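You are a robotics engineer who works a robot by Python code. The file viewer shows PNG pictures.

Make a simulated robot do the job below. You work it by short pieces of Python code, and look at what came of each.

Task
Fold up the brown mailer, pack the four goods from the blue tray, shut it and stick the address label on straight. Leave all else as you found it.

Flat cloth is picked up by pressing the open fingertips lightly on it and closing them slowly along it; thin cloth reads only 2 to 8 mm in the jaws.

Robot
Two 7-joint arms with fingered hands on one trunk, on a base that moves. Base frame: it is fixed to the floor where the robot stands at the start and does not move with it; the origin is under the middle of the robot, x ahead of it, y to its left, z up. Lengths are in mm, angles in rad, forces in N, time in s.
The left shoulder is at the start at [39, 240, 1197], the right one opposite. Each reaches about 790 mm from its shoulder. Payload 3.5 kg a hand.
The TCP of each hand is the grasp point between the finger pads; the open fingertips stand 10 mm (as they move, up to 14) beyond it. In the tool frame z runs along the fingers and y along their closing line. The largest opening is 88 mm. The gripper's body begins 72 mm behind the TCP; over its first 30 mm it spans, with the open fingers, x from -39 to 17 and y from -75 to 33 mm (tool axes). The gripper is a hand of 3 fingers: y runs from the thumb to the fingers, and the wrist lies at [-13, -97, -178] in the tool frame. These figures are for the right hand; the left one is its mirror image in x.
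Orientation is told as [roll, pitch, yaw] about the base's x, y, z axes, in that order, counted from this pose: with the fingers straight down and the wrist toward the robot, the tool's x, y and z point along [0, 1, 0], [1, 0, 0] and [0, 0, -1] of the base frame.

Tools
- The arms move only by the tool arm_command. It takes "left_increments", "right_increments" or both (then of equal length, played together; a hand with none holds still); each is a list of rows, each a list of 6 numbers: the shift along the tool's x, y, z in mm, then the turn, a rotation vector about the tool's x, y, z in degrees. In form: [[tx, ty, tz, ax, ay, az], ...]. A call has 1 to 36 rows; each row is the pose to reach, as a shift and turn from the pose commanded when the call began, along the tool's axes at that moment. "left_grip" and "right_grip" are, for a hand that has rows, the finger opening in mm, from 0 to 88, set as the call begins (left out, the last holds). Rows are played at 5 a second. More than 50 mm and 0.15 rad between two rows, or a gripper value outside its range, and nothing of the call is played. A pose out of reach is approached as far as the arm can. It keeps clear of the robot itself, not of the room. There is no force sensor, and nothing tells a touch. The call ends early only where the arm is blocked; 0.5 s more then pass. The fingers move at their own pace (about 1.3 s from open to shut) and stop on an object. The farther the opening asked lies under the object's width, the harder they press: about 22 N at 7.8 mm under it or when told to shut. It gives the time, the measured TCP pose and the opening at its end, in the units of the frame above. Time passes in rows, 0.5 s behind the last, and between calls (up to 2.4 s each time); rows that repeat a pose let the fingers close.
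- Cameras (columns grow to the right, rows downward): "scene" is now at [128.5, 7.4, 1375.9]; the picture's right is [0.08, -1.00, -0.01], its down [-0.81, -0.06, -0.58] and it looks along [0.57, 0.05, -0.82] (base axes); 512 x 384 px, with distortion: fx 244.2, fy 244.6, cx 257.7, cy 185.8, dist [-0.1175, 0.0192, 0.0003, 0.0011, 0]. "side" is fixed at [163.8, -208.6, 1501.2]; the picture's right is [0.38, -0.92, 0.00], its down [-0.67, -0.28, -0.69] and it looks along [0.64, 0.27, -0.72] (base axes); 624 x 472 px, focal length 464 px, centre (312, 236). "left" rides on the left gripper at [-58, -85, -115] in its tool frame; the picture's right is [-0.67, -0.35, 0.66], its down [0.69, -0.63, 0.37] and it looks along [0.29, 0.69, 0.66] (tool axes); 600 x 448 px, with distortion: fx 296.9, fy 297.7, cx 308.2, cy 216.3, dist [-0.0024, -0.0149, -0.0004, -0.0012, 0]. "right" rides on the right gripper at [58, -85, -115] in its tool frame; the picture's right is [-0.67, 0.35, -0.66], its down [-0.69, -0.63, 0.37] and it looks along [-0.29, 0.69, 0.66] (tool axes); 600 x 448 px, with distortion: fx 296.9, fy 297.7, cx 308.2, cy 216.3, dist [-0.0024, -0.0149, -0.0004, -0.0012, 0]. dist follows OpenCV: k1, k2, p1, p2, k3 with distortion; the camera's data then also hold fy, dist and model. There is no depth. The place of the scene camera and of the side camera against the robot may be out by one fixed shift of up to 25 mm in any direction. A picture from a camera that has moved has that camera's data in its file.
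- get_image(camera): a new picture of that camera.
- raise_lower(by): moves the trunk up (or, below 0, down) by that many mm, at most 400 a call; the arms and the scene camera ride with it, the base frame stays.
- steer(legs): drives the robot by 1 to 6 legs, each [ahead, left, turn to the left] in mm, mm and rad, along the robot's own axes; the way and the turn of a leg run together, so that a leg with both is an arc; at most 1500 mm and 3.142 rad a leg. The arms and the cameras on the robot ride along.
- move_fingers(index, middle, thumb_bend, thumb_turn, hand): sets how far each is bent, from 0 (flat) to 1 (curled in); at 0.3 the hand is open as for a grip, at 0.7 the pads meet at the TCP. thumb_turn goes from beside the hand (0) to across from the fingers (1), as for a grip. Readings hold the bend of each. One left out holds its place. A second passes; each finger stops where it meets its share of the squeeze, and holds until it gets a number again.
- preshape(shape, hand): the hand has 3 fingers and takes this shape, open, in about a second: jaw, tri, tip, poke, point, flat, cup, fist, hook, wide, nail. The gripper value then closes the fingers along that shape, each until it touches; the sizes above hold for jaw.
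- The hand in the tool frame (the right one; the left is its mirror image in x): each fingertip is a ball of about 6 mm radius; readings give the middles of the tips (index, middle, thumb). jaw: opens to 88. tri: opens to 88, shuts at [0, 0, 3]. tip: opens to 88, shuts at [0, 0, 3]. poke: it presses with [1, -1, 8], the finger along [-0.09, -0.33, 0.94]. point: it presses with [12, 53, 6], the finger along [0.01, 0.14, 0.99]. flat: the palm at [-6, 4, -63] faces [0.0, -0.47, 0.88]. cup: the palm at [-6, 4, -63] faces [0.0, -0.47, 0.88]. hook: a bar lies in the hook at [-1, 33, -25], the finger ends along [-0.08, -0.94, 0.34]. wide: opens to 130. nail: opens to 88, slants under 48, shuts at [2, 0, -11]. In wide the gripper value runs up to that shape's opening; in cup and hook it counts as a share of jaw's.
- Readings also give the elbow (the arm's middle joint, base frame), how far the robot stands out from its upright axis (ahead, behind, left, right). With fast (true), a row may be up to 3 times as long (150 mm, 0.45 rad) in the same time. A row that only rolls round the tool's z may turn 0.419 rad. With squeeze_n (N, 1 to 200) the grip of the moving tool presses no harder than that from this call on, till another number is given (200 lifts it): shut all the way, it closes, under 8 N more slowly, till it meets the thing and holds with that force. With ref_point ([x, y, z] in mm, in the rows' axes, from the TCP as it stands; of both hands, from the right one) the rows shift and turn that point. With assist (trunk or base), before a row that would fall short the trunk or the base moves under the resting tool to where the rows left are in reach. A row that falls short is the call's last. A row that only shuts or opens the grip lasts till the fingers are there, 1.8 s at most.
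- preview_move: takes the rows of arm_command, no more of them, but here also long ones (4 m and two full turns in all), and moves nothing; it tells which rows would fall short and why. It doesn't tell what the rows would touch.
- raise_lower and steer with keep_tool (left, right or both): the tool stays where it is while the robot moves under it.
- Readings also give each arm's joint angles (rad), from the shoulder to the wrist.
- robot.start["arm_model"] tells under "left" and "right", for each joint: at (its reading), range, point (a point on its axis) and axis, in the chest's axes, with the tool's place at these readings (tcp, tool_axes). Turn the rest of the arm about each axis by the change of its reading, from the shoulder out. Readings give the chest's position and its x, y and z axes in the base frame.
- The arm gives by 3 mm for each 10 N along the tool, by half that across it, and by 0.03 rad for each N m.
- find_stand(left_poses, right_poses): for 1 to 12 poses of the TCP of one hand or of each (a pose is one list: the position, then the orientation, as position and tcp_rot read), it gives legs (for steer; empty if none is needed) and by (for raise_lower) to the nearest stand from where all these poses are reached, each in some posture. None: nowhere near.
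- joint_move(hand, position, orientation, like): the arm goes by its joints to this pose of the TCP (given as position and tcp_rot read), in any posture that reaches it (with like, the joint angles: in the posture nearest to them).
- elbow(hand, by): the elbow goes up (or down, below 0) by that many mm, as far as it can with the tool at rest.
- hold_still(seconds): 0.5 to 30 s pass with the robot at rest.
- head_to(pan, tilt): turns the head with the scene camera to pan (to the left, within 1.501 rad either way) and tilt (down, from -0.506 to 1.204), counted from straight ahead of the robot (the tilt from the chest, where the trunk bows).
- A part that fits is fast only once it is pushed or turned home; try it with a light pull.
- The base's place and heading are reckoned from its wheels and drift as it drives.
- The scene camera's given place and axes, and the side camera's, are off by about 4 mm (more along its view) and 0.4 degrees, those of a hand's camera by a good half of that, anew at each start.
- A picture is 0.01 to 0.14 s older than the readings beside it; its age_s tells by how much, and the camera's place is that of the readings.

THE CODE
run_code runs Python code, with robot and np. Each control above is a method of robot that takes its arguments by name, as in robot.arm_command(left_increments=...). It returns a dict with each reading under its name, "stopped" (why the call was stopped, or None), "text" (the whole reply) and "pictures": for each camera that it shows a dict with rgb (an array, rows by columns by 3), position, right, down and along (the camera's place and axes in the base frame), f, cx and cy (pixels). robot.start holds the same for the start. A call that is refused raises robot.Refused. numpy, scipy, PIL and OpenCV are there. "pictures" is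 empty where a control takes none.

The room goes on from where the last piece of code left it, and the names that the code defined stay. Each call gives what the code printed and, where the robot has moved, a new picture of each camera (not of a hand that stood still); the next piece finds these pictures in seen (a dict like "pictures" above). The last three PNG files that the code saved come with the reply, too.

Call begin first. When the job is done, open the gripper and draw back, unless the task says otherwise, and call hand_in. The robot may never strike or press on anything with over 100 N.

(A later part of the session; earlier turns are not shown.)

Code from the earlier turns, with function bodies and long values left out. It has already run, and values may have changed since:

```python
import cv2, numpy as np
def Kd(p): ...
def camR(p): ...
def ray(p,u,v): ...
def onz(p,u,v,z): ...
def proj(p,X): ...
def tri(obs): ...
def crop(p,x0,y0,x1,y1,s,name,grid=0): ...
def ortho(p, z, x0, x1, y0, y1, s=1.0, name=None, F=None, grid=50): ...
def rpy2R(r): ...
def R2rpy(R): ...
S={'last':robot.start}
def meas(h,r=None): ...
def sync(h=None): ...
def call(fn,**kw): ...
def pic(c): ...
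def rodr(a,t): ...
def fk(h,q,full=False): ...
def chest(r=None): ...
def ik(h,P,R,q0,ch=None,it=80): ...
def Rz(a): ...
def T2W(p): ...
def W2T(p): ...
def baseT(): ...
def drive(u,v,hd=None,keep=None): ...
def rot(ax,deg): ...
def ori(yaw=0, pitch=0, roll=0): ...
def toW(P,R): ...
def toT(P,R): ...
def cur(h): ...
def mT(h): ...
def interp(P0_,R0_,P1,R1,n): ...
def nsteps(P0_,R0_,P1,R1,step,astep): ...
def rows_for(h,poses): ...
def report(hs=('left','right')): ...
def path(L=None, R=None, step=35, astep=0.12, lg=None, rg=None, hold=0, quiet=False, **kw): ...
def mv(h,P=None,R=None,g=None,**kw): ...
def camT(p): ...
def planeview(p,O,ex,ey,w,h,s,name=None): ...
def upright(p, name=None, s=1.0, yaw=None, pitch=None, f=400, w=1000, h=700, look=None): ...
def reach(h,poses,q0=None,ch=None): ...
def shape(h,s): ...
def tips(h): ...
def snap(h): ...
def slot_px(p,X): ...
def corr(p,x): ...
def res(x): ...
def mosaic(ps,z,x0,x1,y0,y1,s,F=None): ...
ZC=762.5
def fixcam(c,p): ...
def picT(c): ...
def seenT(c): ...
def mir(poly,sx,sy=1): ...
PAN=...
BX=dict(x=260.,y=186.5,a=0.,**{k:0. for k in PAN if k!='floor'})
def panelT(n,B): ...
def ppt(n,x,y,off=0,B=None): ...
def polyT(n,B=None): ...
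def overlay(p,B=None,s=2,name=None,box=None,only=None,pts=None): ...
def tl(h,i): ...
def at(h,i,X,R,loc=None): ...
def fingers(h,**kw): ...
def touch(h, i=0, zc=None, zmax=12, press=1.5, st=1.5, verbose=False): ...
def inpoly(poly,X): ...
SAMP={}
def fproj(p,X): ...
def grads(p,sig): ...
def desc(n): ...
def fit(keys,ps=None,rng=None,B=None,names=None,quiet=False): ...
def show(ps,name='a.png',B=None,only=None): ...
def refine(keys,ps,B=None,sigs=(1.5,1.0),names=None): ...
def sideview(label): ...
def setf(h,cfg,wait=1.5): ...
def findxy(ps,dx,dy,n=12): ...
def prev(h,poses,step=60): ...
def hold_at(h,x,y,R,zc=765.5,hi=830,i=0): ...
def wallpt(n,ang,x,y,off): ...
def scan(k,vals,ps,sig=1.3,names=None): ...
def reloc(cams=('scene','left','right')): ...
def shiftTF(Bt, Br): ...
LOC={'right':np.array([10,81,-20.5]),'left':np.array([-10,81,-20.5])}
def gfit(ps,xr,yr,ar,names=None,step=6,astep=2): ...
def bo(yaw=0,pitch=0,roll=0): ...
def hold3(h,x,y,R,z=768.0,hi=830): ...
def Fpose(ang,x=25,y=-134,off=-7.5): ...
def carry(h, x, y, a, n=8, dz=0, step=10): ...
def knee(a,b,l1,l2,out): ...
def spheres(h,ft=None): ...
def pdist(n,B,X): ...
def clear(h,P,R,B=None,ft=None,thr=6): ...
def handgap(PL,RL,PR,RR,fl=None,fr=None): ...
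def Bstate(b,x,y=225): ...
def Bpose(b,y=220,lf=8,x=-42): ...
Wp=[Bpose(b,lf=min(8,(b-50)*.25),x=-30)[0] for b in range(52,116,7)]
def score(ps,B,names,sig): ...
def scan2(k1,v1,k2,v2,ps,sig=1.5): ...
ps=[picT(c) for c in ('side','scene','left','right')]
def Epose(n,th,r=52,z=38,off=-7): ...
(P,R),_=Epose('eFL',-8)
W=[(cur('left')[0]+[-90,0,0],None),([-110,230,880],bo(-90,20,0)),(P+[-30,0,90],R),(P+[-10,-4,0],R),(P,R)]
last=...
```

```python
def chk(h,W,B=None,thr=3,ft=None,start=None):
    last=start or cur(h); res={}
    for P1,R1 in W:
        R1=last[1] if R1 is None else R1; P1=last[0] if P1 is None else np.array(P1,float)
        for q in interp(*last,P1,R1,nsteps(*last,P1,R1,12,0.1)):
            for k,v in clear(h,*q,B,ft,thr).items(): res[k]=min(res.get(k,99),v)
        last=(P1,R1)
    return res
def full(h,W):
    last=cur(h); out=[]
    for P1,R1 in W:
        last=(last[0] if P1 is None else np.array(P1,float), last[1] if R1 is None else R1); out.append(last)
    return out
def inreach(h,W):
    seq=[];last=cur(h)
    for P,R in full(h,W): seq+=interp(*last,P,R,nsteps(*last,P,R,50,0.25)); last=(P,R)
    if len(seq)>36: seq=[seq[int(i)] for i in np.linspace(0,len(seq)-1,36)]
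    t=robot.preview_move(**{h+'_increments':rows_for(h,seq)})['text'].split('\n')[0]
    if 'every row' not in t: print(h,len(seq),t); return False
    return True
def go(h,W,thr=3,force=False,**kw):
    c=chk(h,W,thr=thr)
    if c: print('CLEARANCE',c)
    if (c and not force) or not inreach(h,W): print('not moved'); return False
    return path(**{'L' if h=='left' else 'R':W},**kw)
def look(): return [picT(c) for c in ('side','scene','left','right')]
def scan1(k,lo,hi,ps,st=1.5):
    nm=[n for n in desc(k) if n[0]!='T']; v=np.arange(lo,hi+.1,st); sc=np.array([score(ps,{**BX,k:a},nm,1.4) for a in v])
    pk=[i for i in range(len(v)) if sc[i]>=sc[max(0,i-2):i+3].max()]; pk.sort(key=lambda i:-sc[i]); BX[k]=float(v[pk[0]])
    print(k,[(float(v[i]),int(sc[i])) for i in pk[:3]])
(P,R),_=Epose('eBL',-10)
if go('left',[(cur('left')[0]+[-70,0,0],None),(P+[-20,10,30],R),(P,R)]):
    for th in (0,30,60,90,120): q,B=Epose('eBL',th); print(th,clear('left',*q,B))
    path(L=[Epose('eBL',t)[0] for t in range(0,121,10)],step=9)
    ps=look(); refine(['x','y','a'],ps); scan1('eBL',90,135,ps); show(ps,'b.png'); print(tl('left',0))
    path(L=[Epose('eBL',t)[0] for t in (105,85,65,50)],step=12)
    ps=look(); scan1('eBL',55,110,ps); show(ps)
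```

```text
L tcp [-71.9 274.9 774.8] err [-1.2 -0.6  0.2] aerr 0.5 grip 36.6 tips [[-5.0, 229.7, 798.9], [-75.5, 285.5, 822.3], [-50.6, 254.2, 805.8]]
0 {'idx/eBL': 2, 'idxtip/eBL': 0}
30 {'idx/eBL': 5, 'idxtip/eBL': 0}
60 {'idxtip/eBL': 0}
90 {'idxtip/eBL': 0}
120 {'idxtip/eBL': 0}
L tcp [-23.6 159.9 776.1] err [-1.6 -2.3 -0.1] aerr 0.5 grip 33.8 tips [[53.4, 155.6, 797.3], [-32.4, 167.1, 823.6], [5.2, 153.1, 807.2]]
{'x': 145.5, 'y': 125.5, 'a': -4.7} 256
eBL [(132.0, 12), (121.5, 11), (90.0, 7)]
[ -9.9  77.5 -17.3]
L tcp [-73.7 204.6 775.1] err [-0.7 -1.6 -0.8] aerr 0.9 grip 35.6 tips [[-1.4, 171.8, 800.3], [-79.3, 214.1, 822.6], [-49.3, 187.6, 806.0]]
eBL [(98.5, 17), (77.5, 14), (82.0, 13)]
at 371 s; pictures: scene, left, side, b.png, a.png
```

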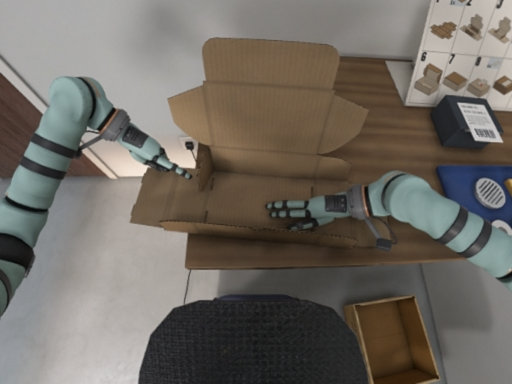

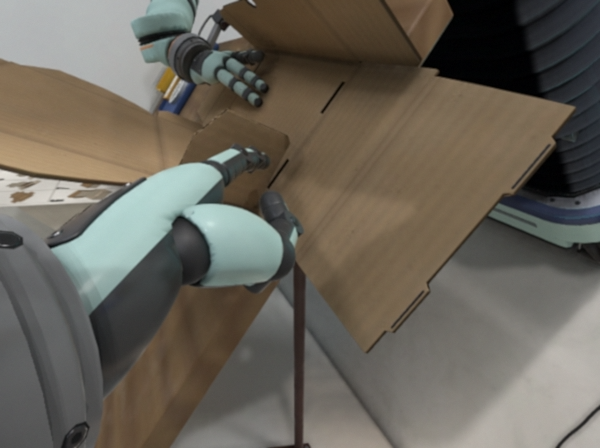

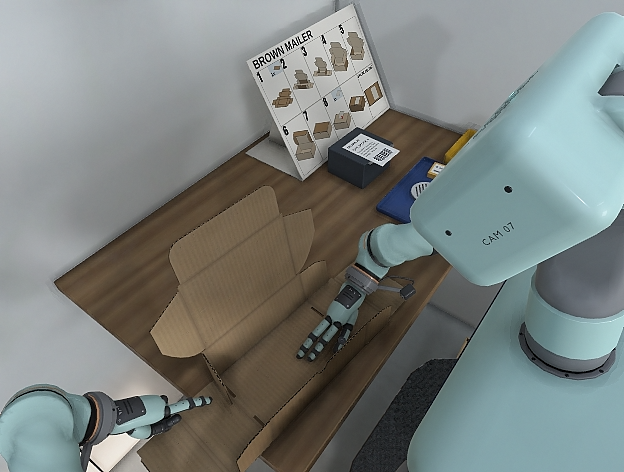

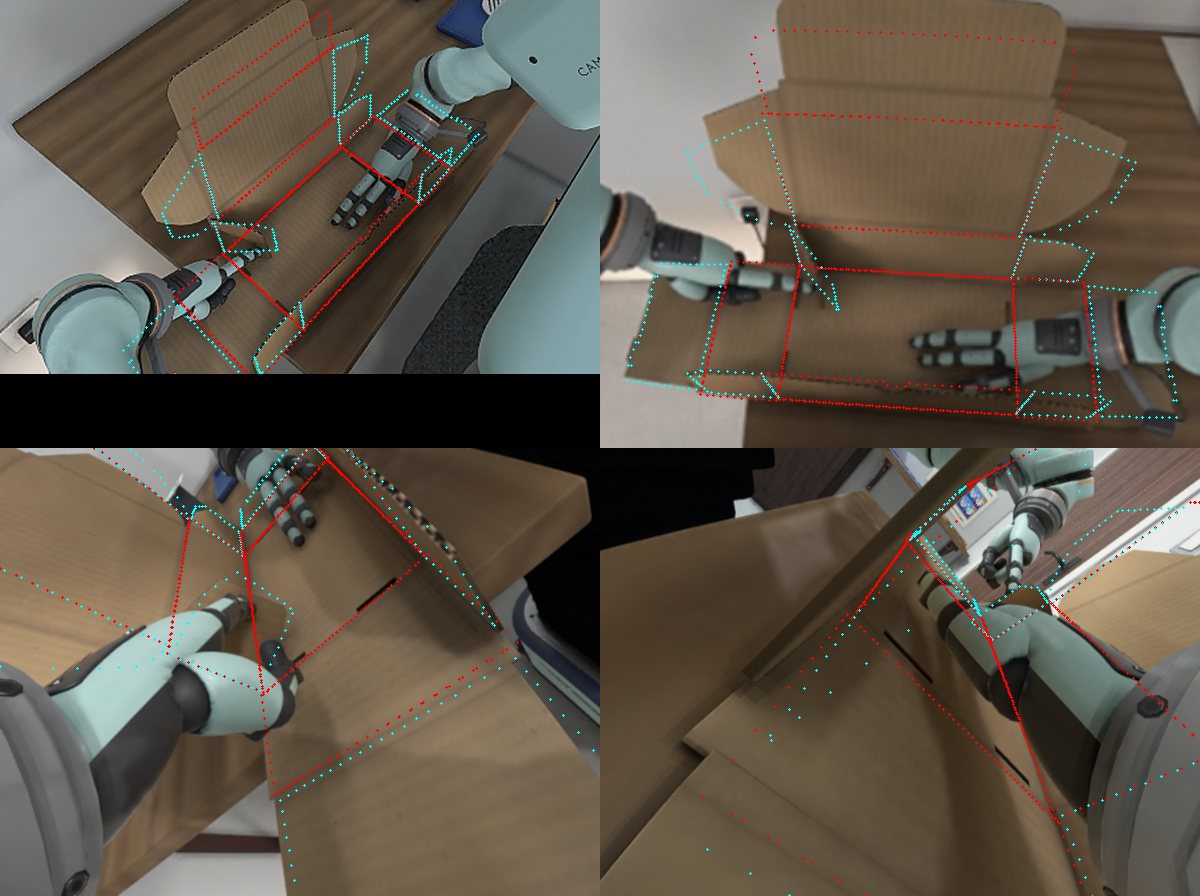

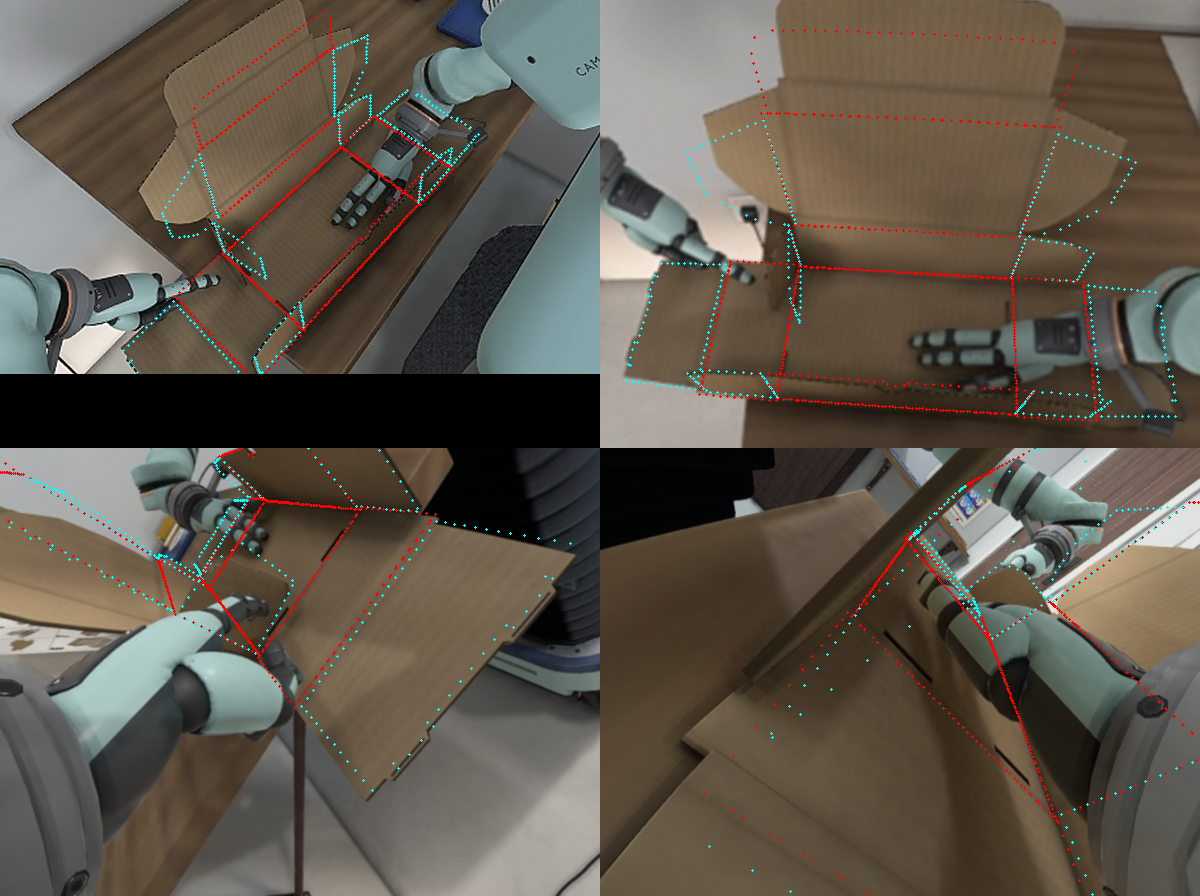

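```python
BX.update(a=-6.5,x=144.6,y=125)
scan2('B',np.arange(68,90,1.5),'lid',np.arange(-8,14,2),ps); refine(['x','y','a'],ps); scan1('eBL',55,110,ps); scan1('F',78,100,ps)
call('hold_still',seconds=30)
ps=look(); scan2('B',np.arange(68,90,1.5),'lid',np.arange(-8,14,2),ps);scan1('eBL',55,110,ps); scan1('F',78,100,ps); show(ps)
```

```text
[(268, 84.5, -8.0), (263, 83.0, -6.0), (262, 78.5, 0.0), (253, 84.5, -6.0), (252, 80.0, -2.0)]
{'x': 145.9, 'y': 125.3, 'a': -5.5} 511
eBL [(97.0, 24), (80.5, 20), (85.0, 19)]
F [(87.0, 144), (79.5, 134), (99.0, 96)]
[(285, 84.5, -8.0), (279, 83.0, -6.0), (261, 83.0, -4.0), (257, 84.5, -6.0), (257, 81.5, -2.0)]
eBL [(95.5, 22), (91.0, 21), (80.5, 20)]
F [(87.0, 147), (79.5, 137)]
at 401 s; pictures: scene, side, a.png
```

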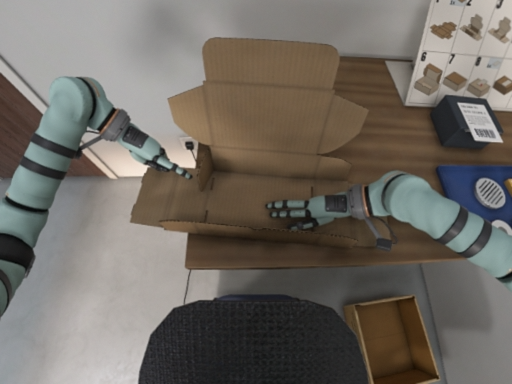

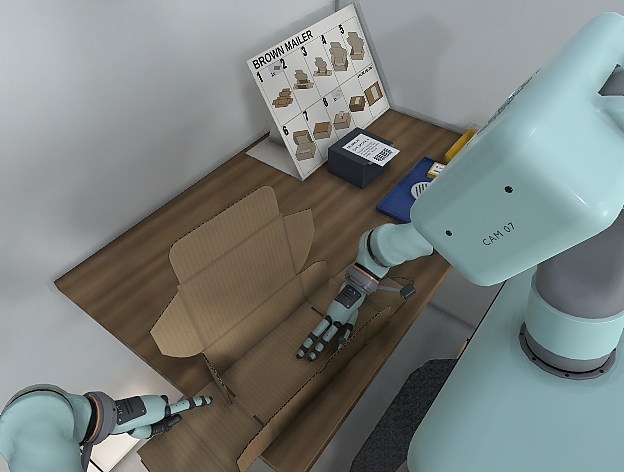

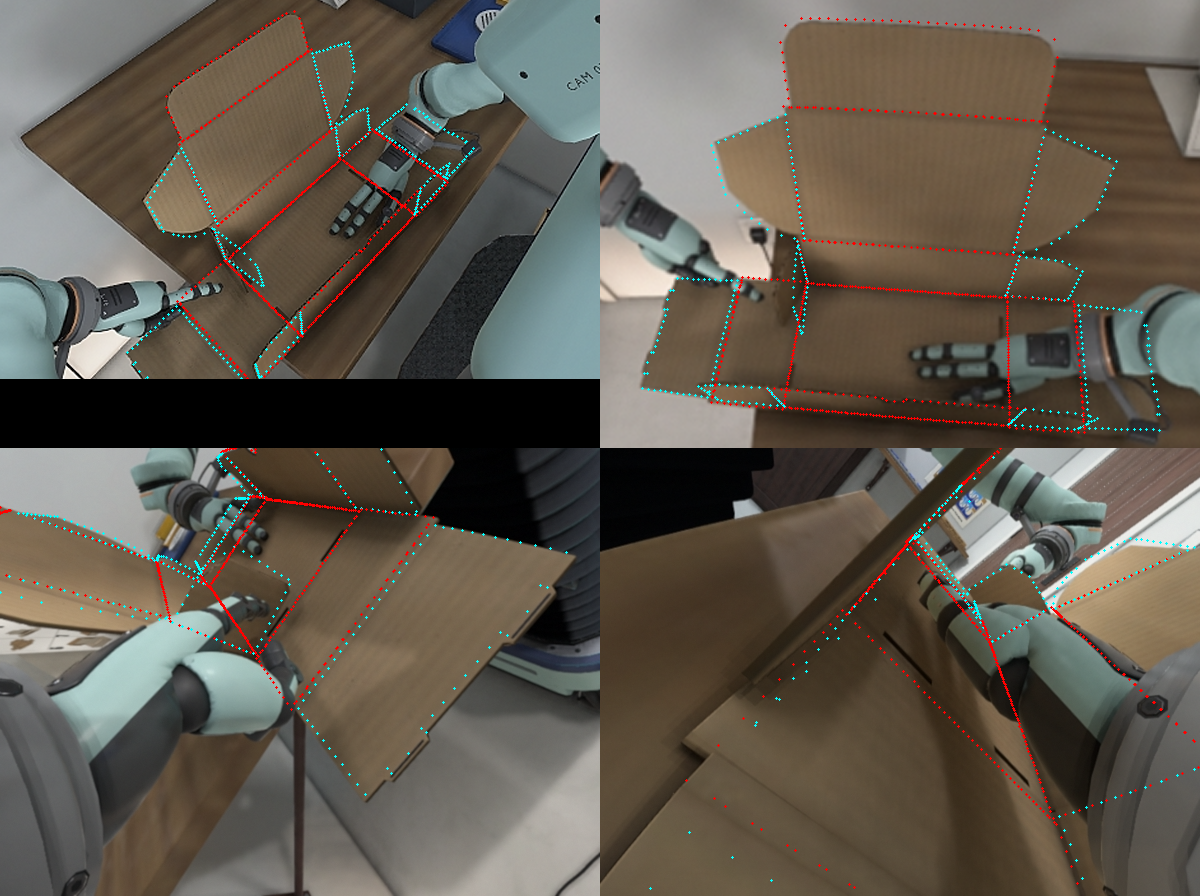

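```python
BX.update(B=81,lid=-3,eBL=75,F=88,a=-6,x=145.3,y=125.2)
path(L=[Epose('eBL',t)[0] for t in range(64,135,10)],step=9,quiet=True)
path(L=[Epose('eBL',t)[0] for t in (115,95,75,60)],step=12,quiet=True)
BX['eBL']=87
(P,R),_=Epose('eFL',-10)
if go('left',[(cur('left')[0]+[-40,0,60],None),(P+[-25,-5,60],R),(P,R)]):
    path(L=[Epose('eFL',t)[0] for t in list(range(0,131,10))+[134]],step=9)
    path(L=[Epose('eFL',t)[0] for t in (115,95,75,60)],step=12,quiet=True)
    BX['eFL']=87
    a=ppt('floor',-200,0)
    go('left',[(cur('left')[0]+[-40,0,40],None),([a[0]-10,a[1]+60,850],bo(-75,8,0))])
    ps=look(); show(ps); crop(ps[1],120,90,300,260,6,'b.png',10);
```

```text
L tcp [-102.5   43.1  773.3] err [-0.1 -1.4 -1.1] aerr 0.6 grip 36.2 tips [[-22.6, 52.3, 797.3], [-112.3, 48.6, 820.8], [-73.0, 41.0, 804.4]]
L tcp [ -7.9 138.9 777.3] err [-1.2 -2.5  0.9] aerr 0.6 grip 36.7 tips [[62.9, 101.1, 802.7], [-12.0, 151.8, 825.2], [15.2, 120.2, 808.3]]
L tcp [-63.6 203.2 850.2] err [-0.  -2.9  0.2] aerr 0.7 grip 36.7 tips [[14.3, 205.3, 881.6], [-77.1, 208.7, 898.5], [-37.0, 198.0, 883.5]]
at 419 s; pictures: scene, left, side, a.png, b.png
```

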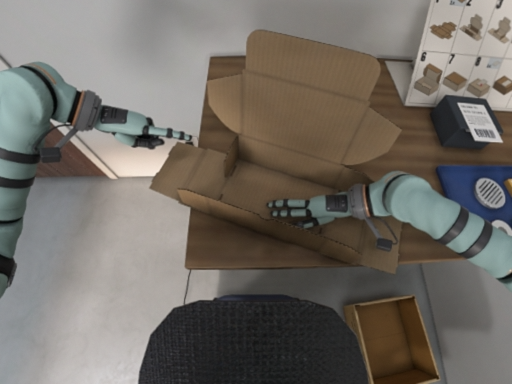

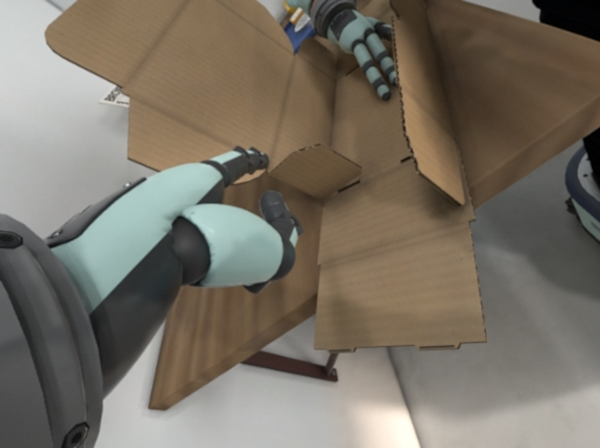

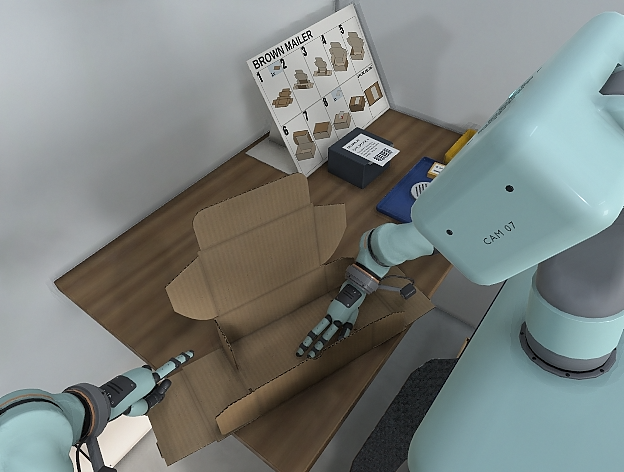

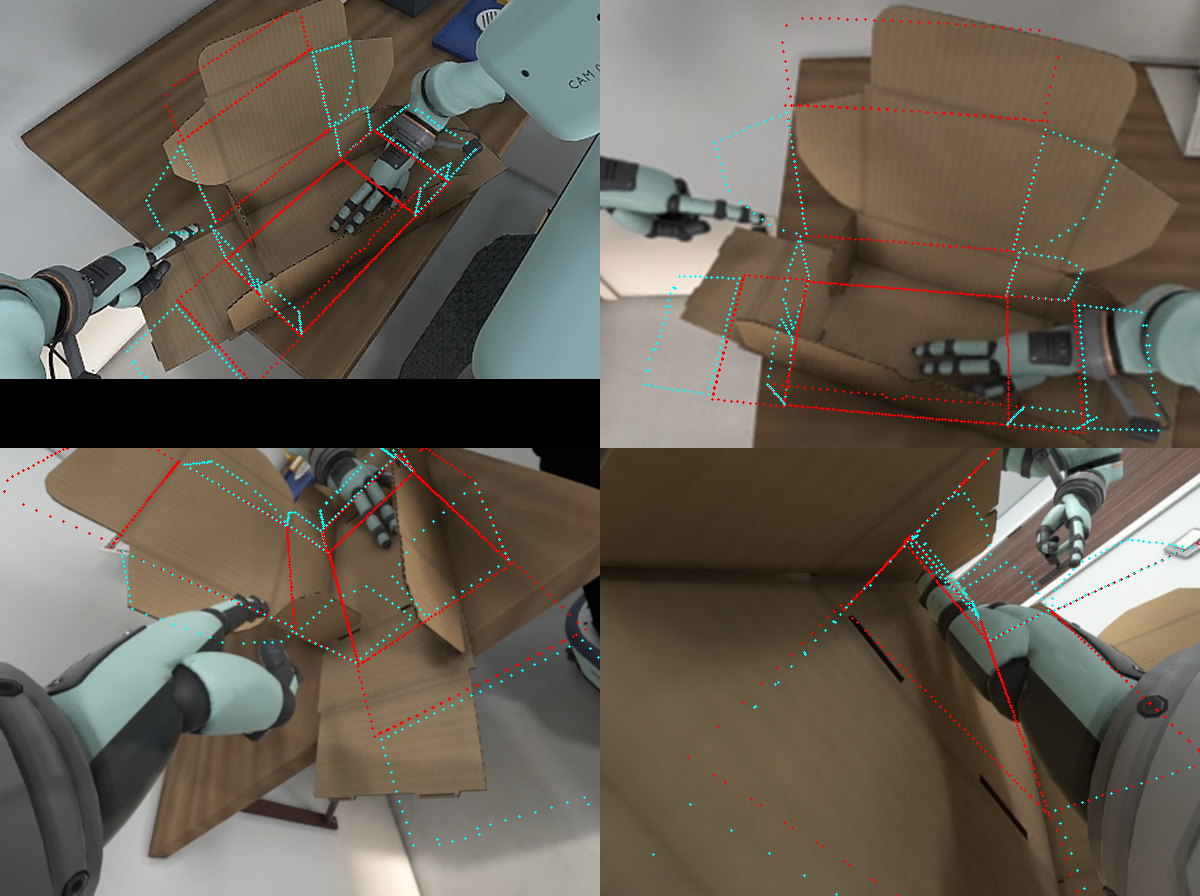

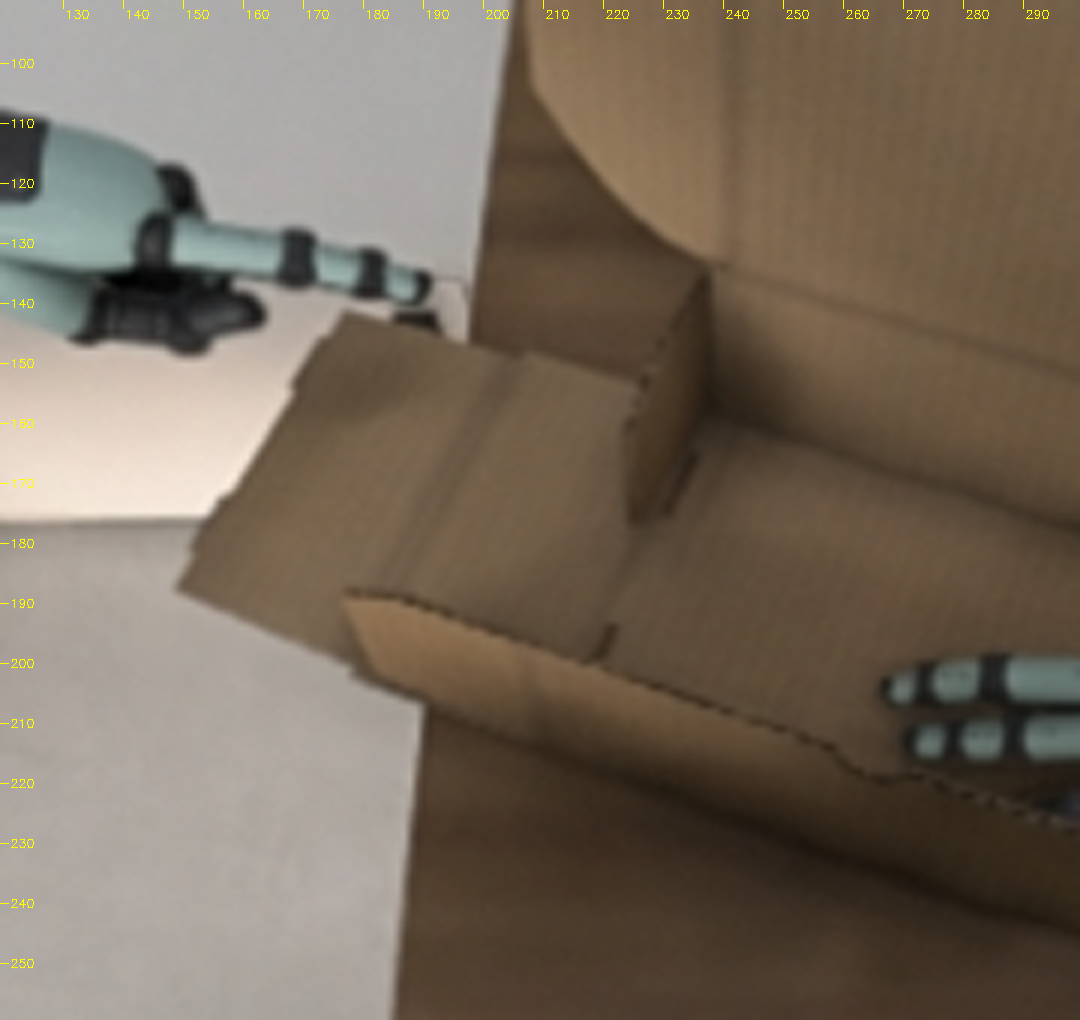

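```python
fingers('right',index=0.0,middle=0.0)
P,R=cur('right'); path(R=[(P+[0,0,25],R),(P+[20,-10,120],R)],quiet=True)
shape('right','jaw'); 
path(R=[([400,60,890],ori(40,0,0))],rg=70,quiet=True)
ps=look()
print(onz(ps[1],148.7,187.5,ZC),onz(ps[1],176.5,141.5,ZC))
def gfit2(ps,xr,yr,ar,step=5,astep=2): gfit(ps,xr,yr,ar,names=['SL','SR','IL','IR','floor'],step=step,astep=astep)
gfit2(ps,(150,195),(110,150),(-26,-14))
scan2('B',np.arange(68,92,1.5),'lid',np.arange(-8,14,2),ps); scan1('F',78,104,ps); scan1('eFL',-10,40,ps); scan1('eBL',70,100,ps); refine(['x','y','a'],ps); show(ps)
```

```text
right [0.0, 0.01, 0.7, 0.0] [[4.2, 79.2, -19.5], [-11.6, 89.1, -16.4], [34.8, 47.0, -39.7]]
NOTE ['right hand out of reach, approached as far as the arm can: row 5 (row 5: joint 4 at its end (1 is at the shoulder); short by 22.0 mm and 0.122 rad)']
R tcp [336.1  74.3 870.7] err [-63.9  14.3 -19.3] aerr 20.6 grip 71.0 tips [[297.5, 91.4, 873.6], [305.6, 103.6, 872.4], [371.3, 52.8, 861.6]]
[-98.7 166.1 762.5] [-53.6 288.4 762.5]
{'x': 169.4, 'y': 132.4, 'a': -20.9} 321
[(398, 78.5, 0.0), (393, 77.0, 2.0), (368, 77.0, 4.0), (367, 80.0, -2.0), (363, 78.5, 2.0)]
F [(97.5, 143), (81.0, 100)]
eFL [(-2.5, 43), (30.5, -6), (35.0, -6)]
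eBL [(92.5, 74)]
{'x': 169.7, 'y': 131.8, 'a': -21.0} 891
at 424 s; pictures: scene, right, side, a.png
```

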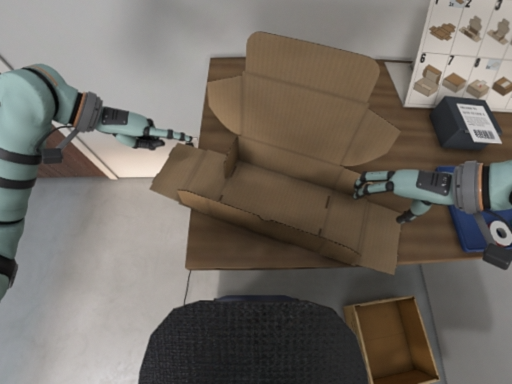

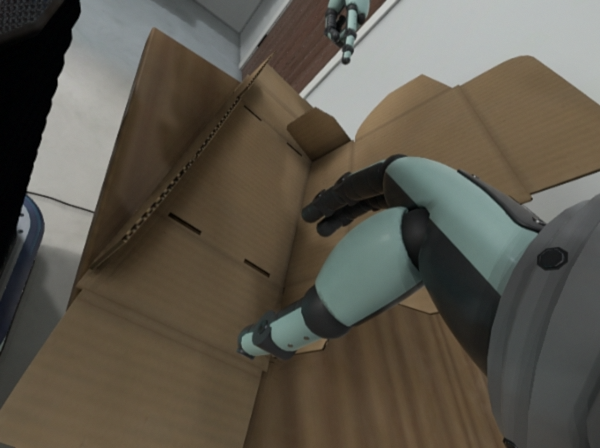

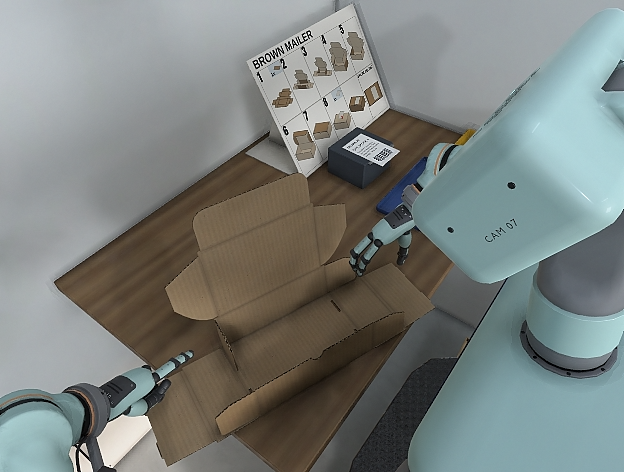

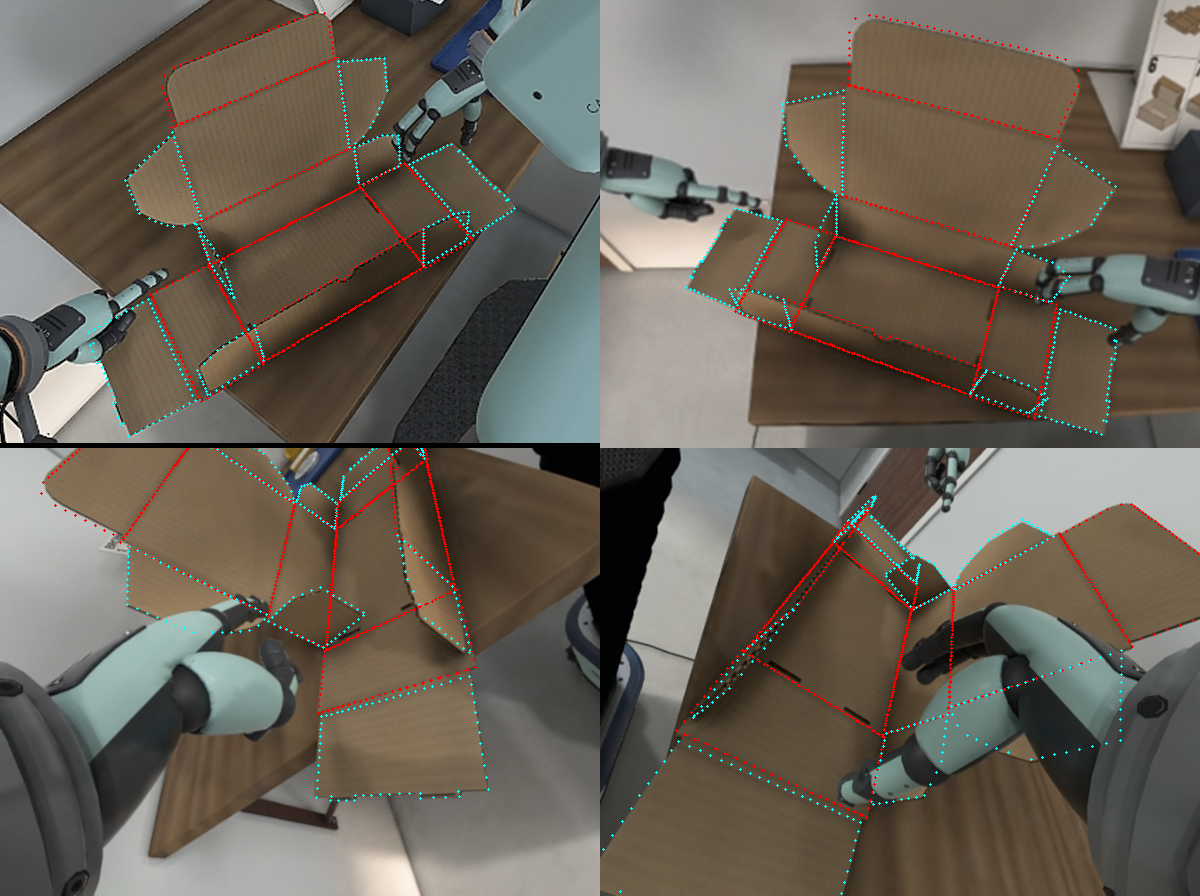

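```python
RH=bo(80,0,0); a=ppt('floor',8,-12)
if go('right',[([a[0]+60,a[1]-10,880],RH),([a[0],a[1],860],RH),([a[0],a[1],782],RH)],quiet=True):
    path(R=[([a[0],a[1],763],RH)],step=4)
def Fin(ang,x=-95,z=60): return at('left',0,ppt('F',x,-71-z,7,{**BX,'F':ang}),bo(-105,-12,0),LOC['left'])
P,R=Fin(108)
print(handgap(P,R,*mT('right')))
if go('left',[(P+[-30,20,60],R),(P,R)],quiet=True):
    path(L=[Fin(a) for a in (100,90,80,72,80,95,105)],step=6,quiet=True)
    path(L=[(P+[-20,10,60],R)],quiet=True)
    ps=look(); refine(['x','y','a'],ps); scan1('F',72,104,ps); show(ps)
```

```text
right 7 right hand would fall short: row 1 (row 1: joint 4 at its end (1 is at the shoulder); short by 24.0 mm and 0.035 rad; another posture of the arm reaches the last pose; with assist the robot looks for a place from which the rows are in reach)
not moved
(229, 'idxtip', 'idxtip')
{'x': 163.2, 'y': 118.6, 'a': -17.0} 895
F [(88.5, 213), (81.0, 151), (72.0, 140)]
at 431 s; pictures: scene, left, side, a.png
```

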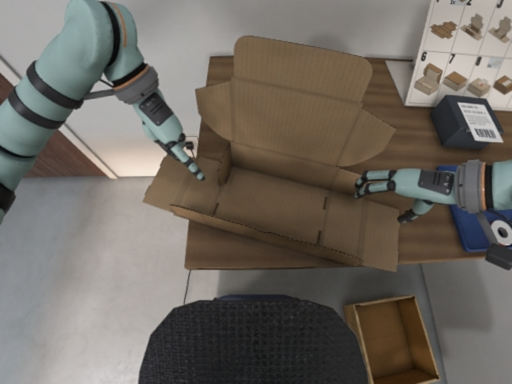

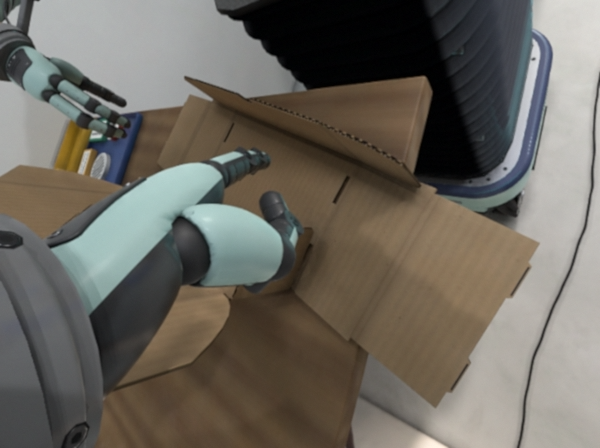

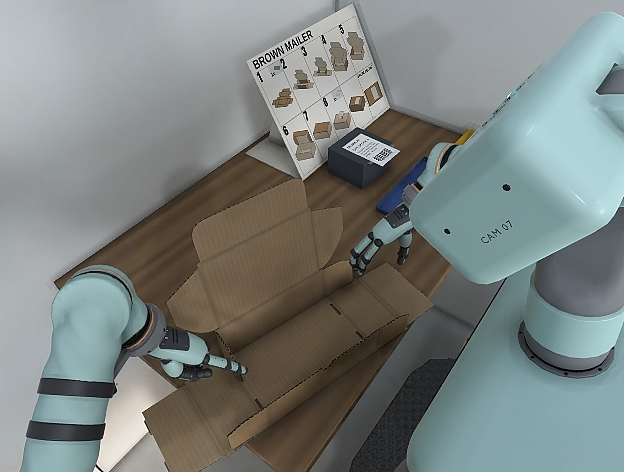

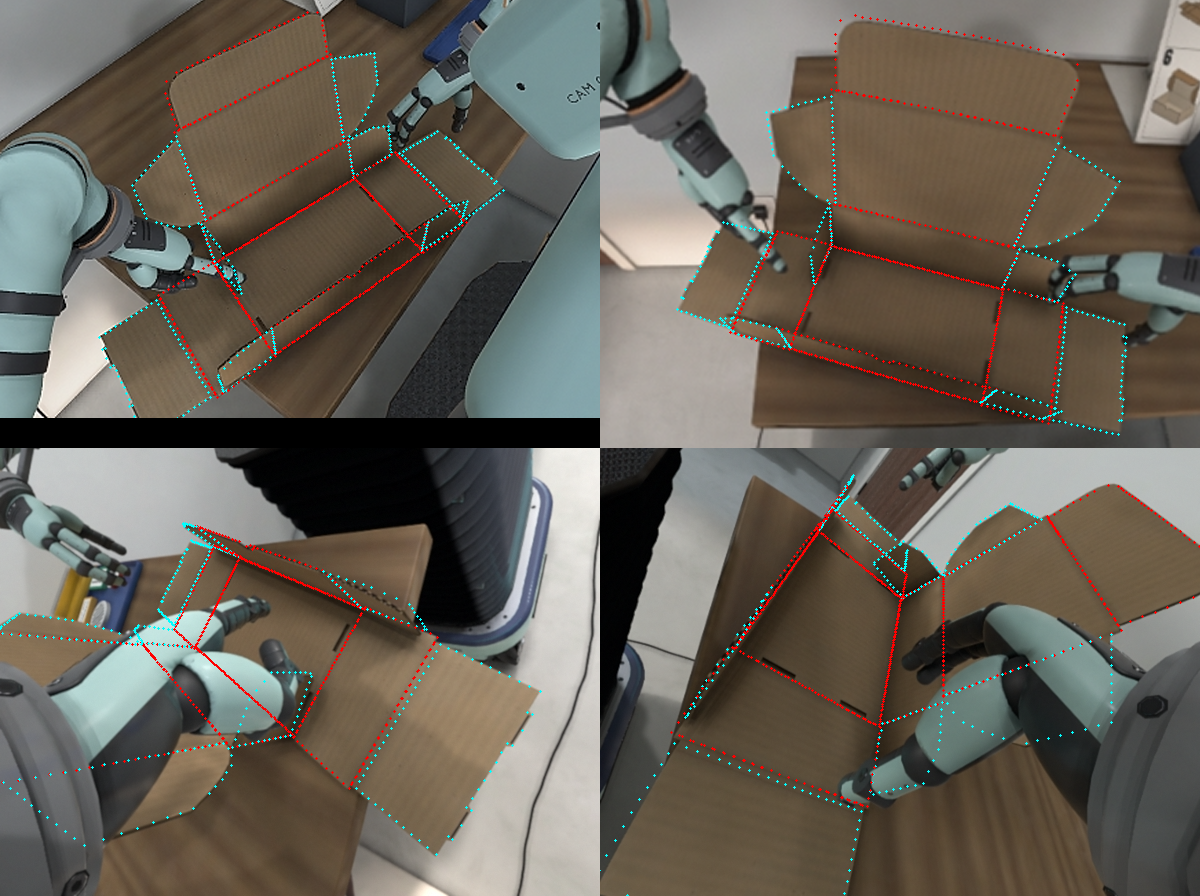

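```python
_go=go
def go(h,W,**kw):
    if not _go(h,W,**kw): raise RuntimeError('move not done')
    return True
go('left',[(cur('left')[0]+[-50,-40,40],bo(-70,0,0))],quiet=True)
drive(150,-320,90)
r=call('raise_lower',by=50); sync(); report(); print(W2T(S['last']['chest position']),S['last']['right_joint angles'])
Bs,Br=reloc()
```

```text
base [ 152.2 -318.8   90. ]
L tcp [-48.4  83.9 961.6] err [0. 0. 0.] aerr 0.0 grip 36.6 tips [[33.3, 78.6, 981.2], [-54.5, 91.3, 1011.2], [-18.0, 76.7, 991.0]]
R tcp [358.6  21.3 919.7] err [0. 0. 0.] aerr 0.0 grip 71.0 tips [[319.7, 37.8, 922.5], [327.7, 50.2, 921.3], [394.1, 0.3, 910.7]]
[ 150.5 -302.9 1147.3] [0.283, 1.581, -0.382, 2.454, 1.679, -0.723, 0.072]
{'x': 164.8, 'y': 119.5, 'a': -16.6} 312
{'x': 162.4, 'y': 119.1, 'a': -17.2} 716
at 436 s; pictures: scene, right, left, side
```

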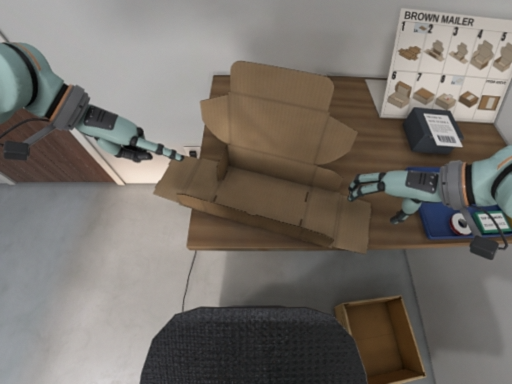

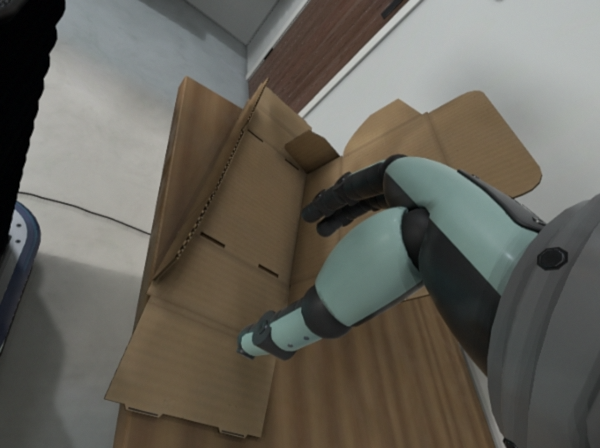

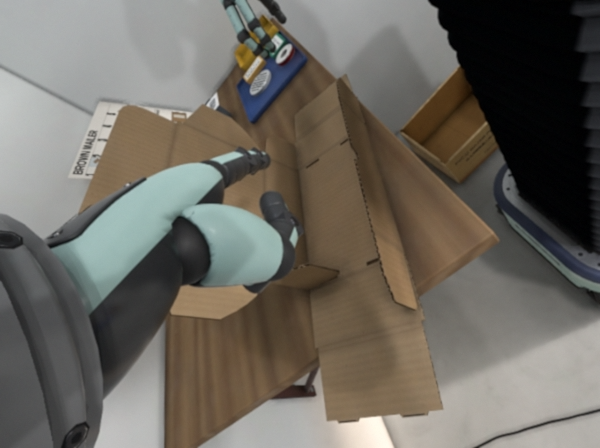

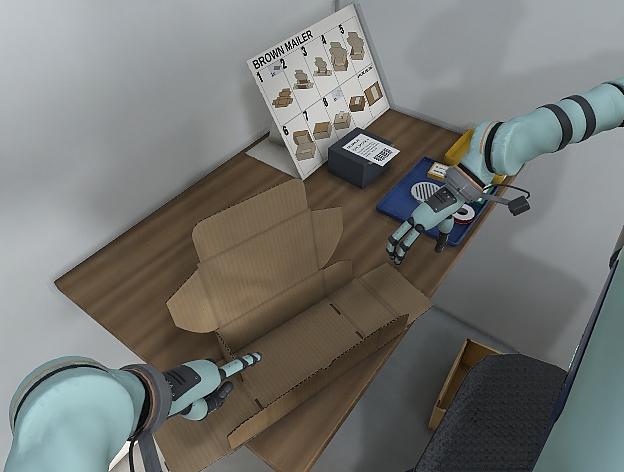

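```python
Bs['x']-=1.2; Bs['a']-=0.3; shiftTF(Bs,Br); BX.update({k:Bs[k] for k in 'xya'})
RH=bo(80,0,0); a=ppt('floor',8,-12)
go('right',[([330,90,900],cur('right')[1]),([a[0]+40,a[1],880],RH),([a[0],a[1],860],RH),([a[0],a[1],782],RH)],quiet=True)
path(R=[([a[0],a[1],763],RH)],step=4)
def Epose(n,th,r=52,z=18,off=-7,pit=-6):
    s=-1 if n[2]=='L' else 1; f=-1 if n[1]=='F' else 1; h='left' if s<0 else 'right'
    B={**BX,n:th}; X=ppt(n,s*(109.5+r),f*(71+z),off,B)
    yaw=s*(90+f*np.interp(th,[0,60,90,130],[22,12,0,-12]))
    return at(h,0,X,bo(yaw,pit,0),LOC[h]),B
for th in (0,30,60,90,130): q,B=Epose('eFL',th); print(th,clear('left',*q,B),handgap(*q,*mT('right')))
(P,R),_=Epose('eFL',-10)
go('left',[(P+[-15,-5,110],R),(P+[-10,-5,0],R),(P,R)],quiet=True)
path(L=[Epose('eFL',t)[0] for t in range(0,51,10)],step=7)
ps=look(); refine(['x','y','a'],ps); scan1('F',78,115,ps); scan1('eFL',10,60,ps); show(ps); print(tl('left',0))
```

```text
R tcp [164.9 104.6 770.8] err [-2.9 -1.1  7.8] aerr 0.7 grip 69.7 tips [[125.1, 118.8, 768.1], [132.5, 131.6, 767.6], [203.2, 85.9, 768.3]]
0 {'idx/eFL': 1, 'idxtip/eFL': 0} (128, 'idxtip', 'idx')
30 {'idx/eFL': 4, 'idxtip/eFL': 0} (115, 'idxtip', 'idx')
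60 {'idx/eFL': 6, 'idxtip/eFL': 0} (93, 'idxtip', 'idx')
90 {'idxtip/eFL': 0} (67, 'idxtip', 'idx')
130 {'idx/eFL': 6, 'idxtip/eFL': 0} (34, 'idxtip', 'idx')
L tcp [-71.2 144.8 770.6] err [-0.4  2.   1.9] aerr 0.3 grip 37.9 tips [[13.3, 131.3, 784.6], [-71.4, 152.6, 820.5], [-39.0, 134.1, 796.9]]
{'x': 165.3, 'y': 119.7, 'a': -16.6} 509
F [(93.0, 135), (78.0, 67), (102.0, 63)]
eFL [(53.5, 34), (47.5, 25), (37.0, 22)]
[ -8.8  83.2 -22.8]
at 446 s; pictures: scene, right, left, side, a.png
```

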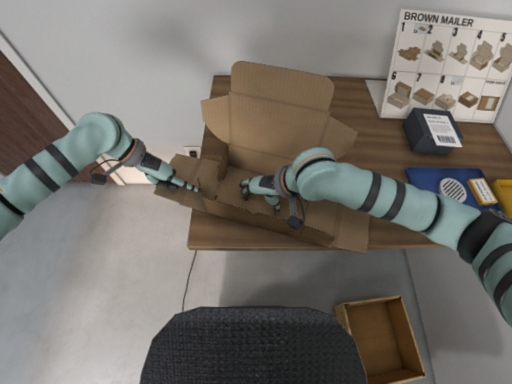

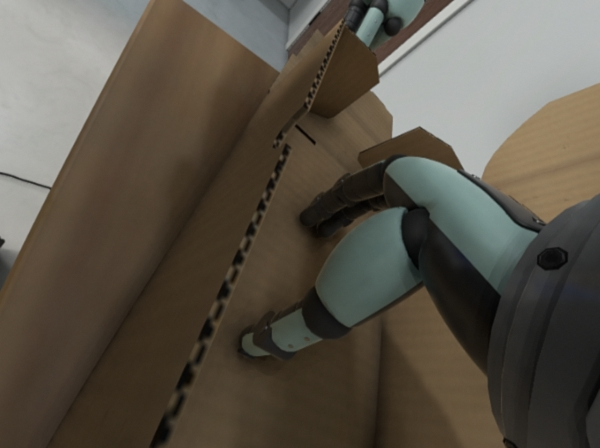

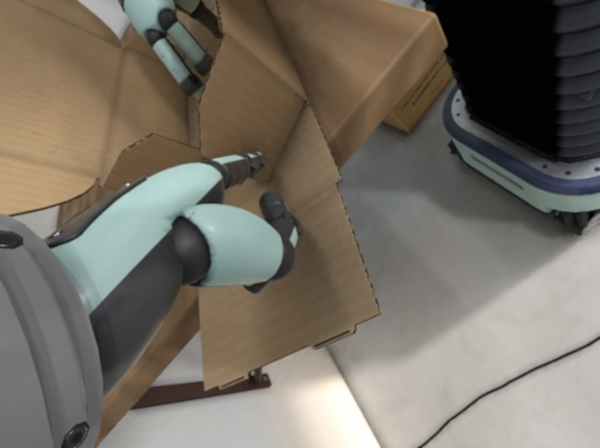

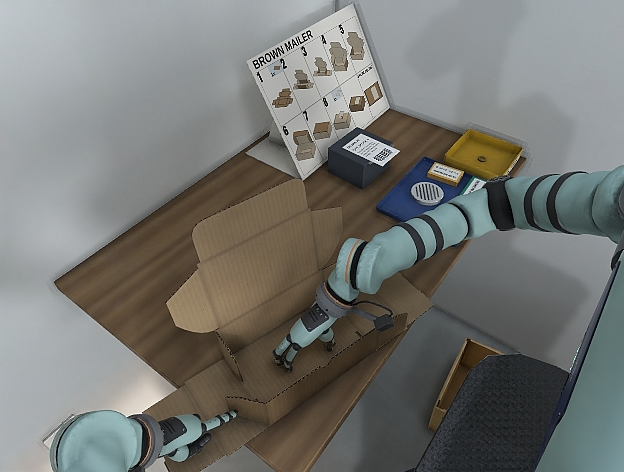

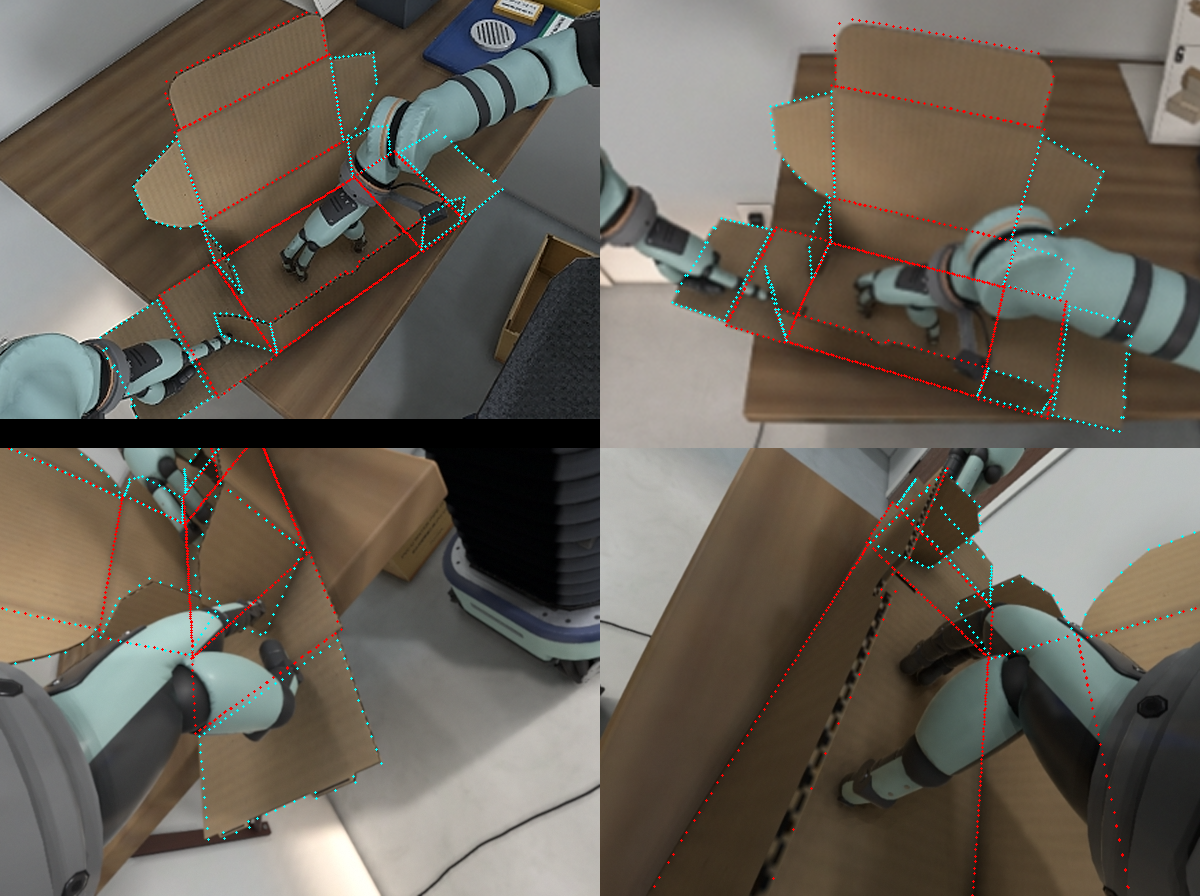

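```python
path(L=[Epose('eFL',t)[0] for t in range(60,131,10)],step=8)
path(L=[Epose('eFL',t)[0] for t in (115,95,75,60)],step=12,quiet=True)
BX['eFL']=87
a=ppt('floor',-200,0)
go('left',[(cur('left')[0]+[-30,0,50],None),([a[0]-10,a[1]+20,860],bo(-70,8,0))],quiet=True)
ps=look(); refine(['x','y','a'],ps); scan1('F',78,104,ps); scan1('eFL',70,105,ps);scan1('eBL',70,105,ps); show(ps)
```

```text
L tcp [ 12.2 168.8 767.3] err [0.1 2.1 1.9] aerr 0.5 grip 37.7 tips [[82.1, 120.3, 780.7], [15.6, 176.2, 817.1], [36.9, 145.6, 793.6]]
{'x': 165.5, 'y': 116.9, 'a': -17.3} 663
F [(91.5, 191)]
eFL [(88.0, 67)]
eBL [(89.5, 57), (104.5, 21), (70.0, 10)]
at 454 s; pictures: scene, left, side, a.png
```

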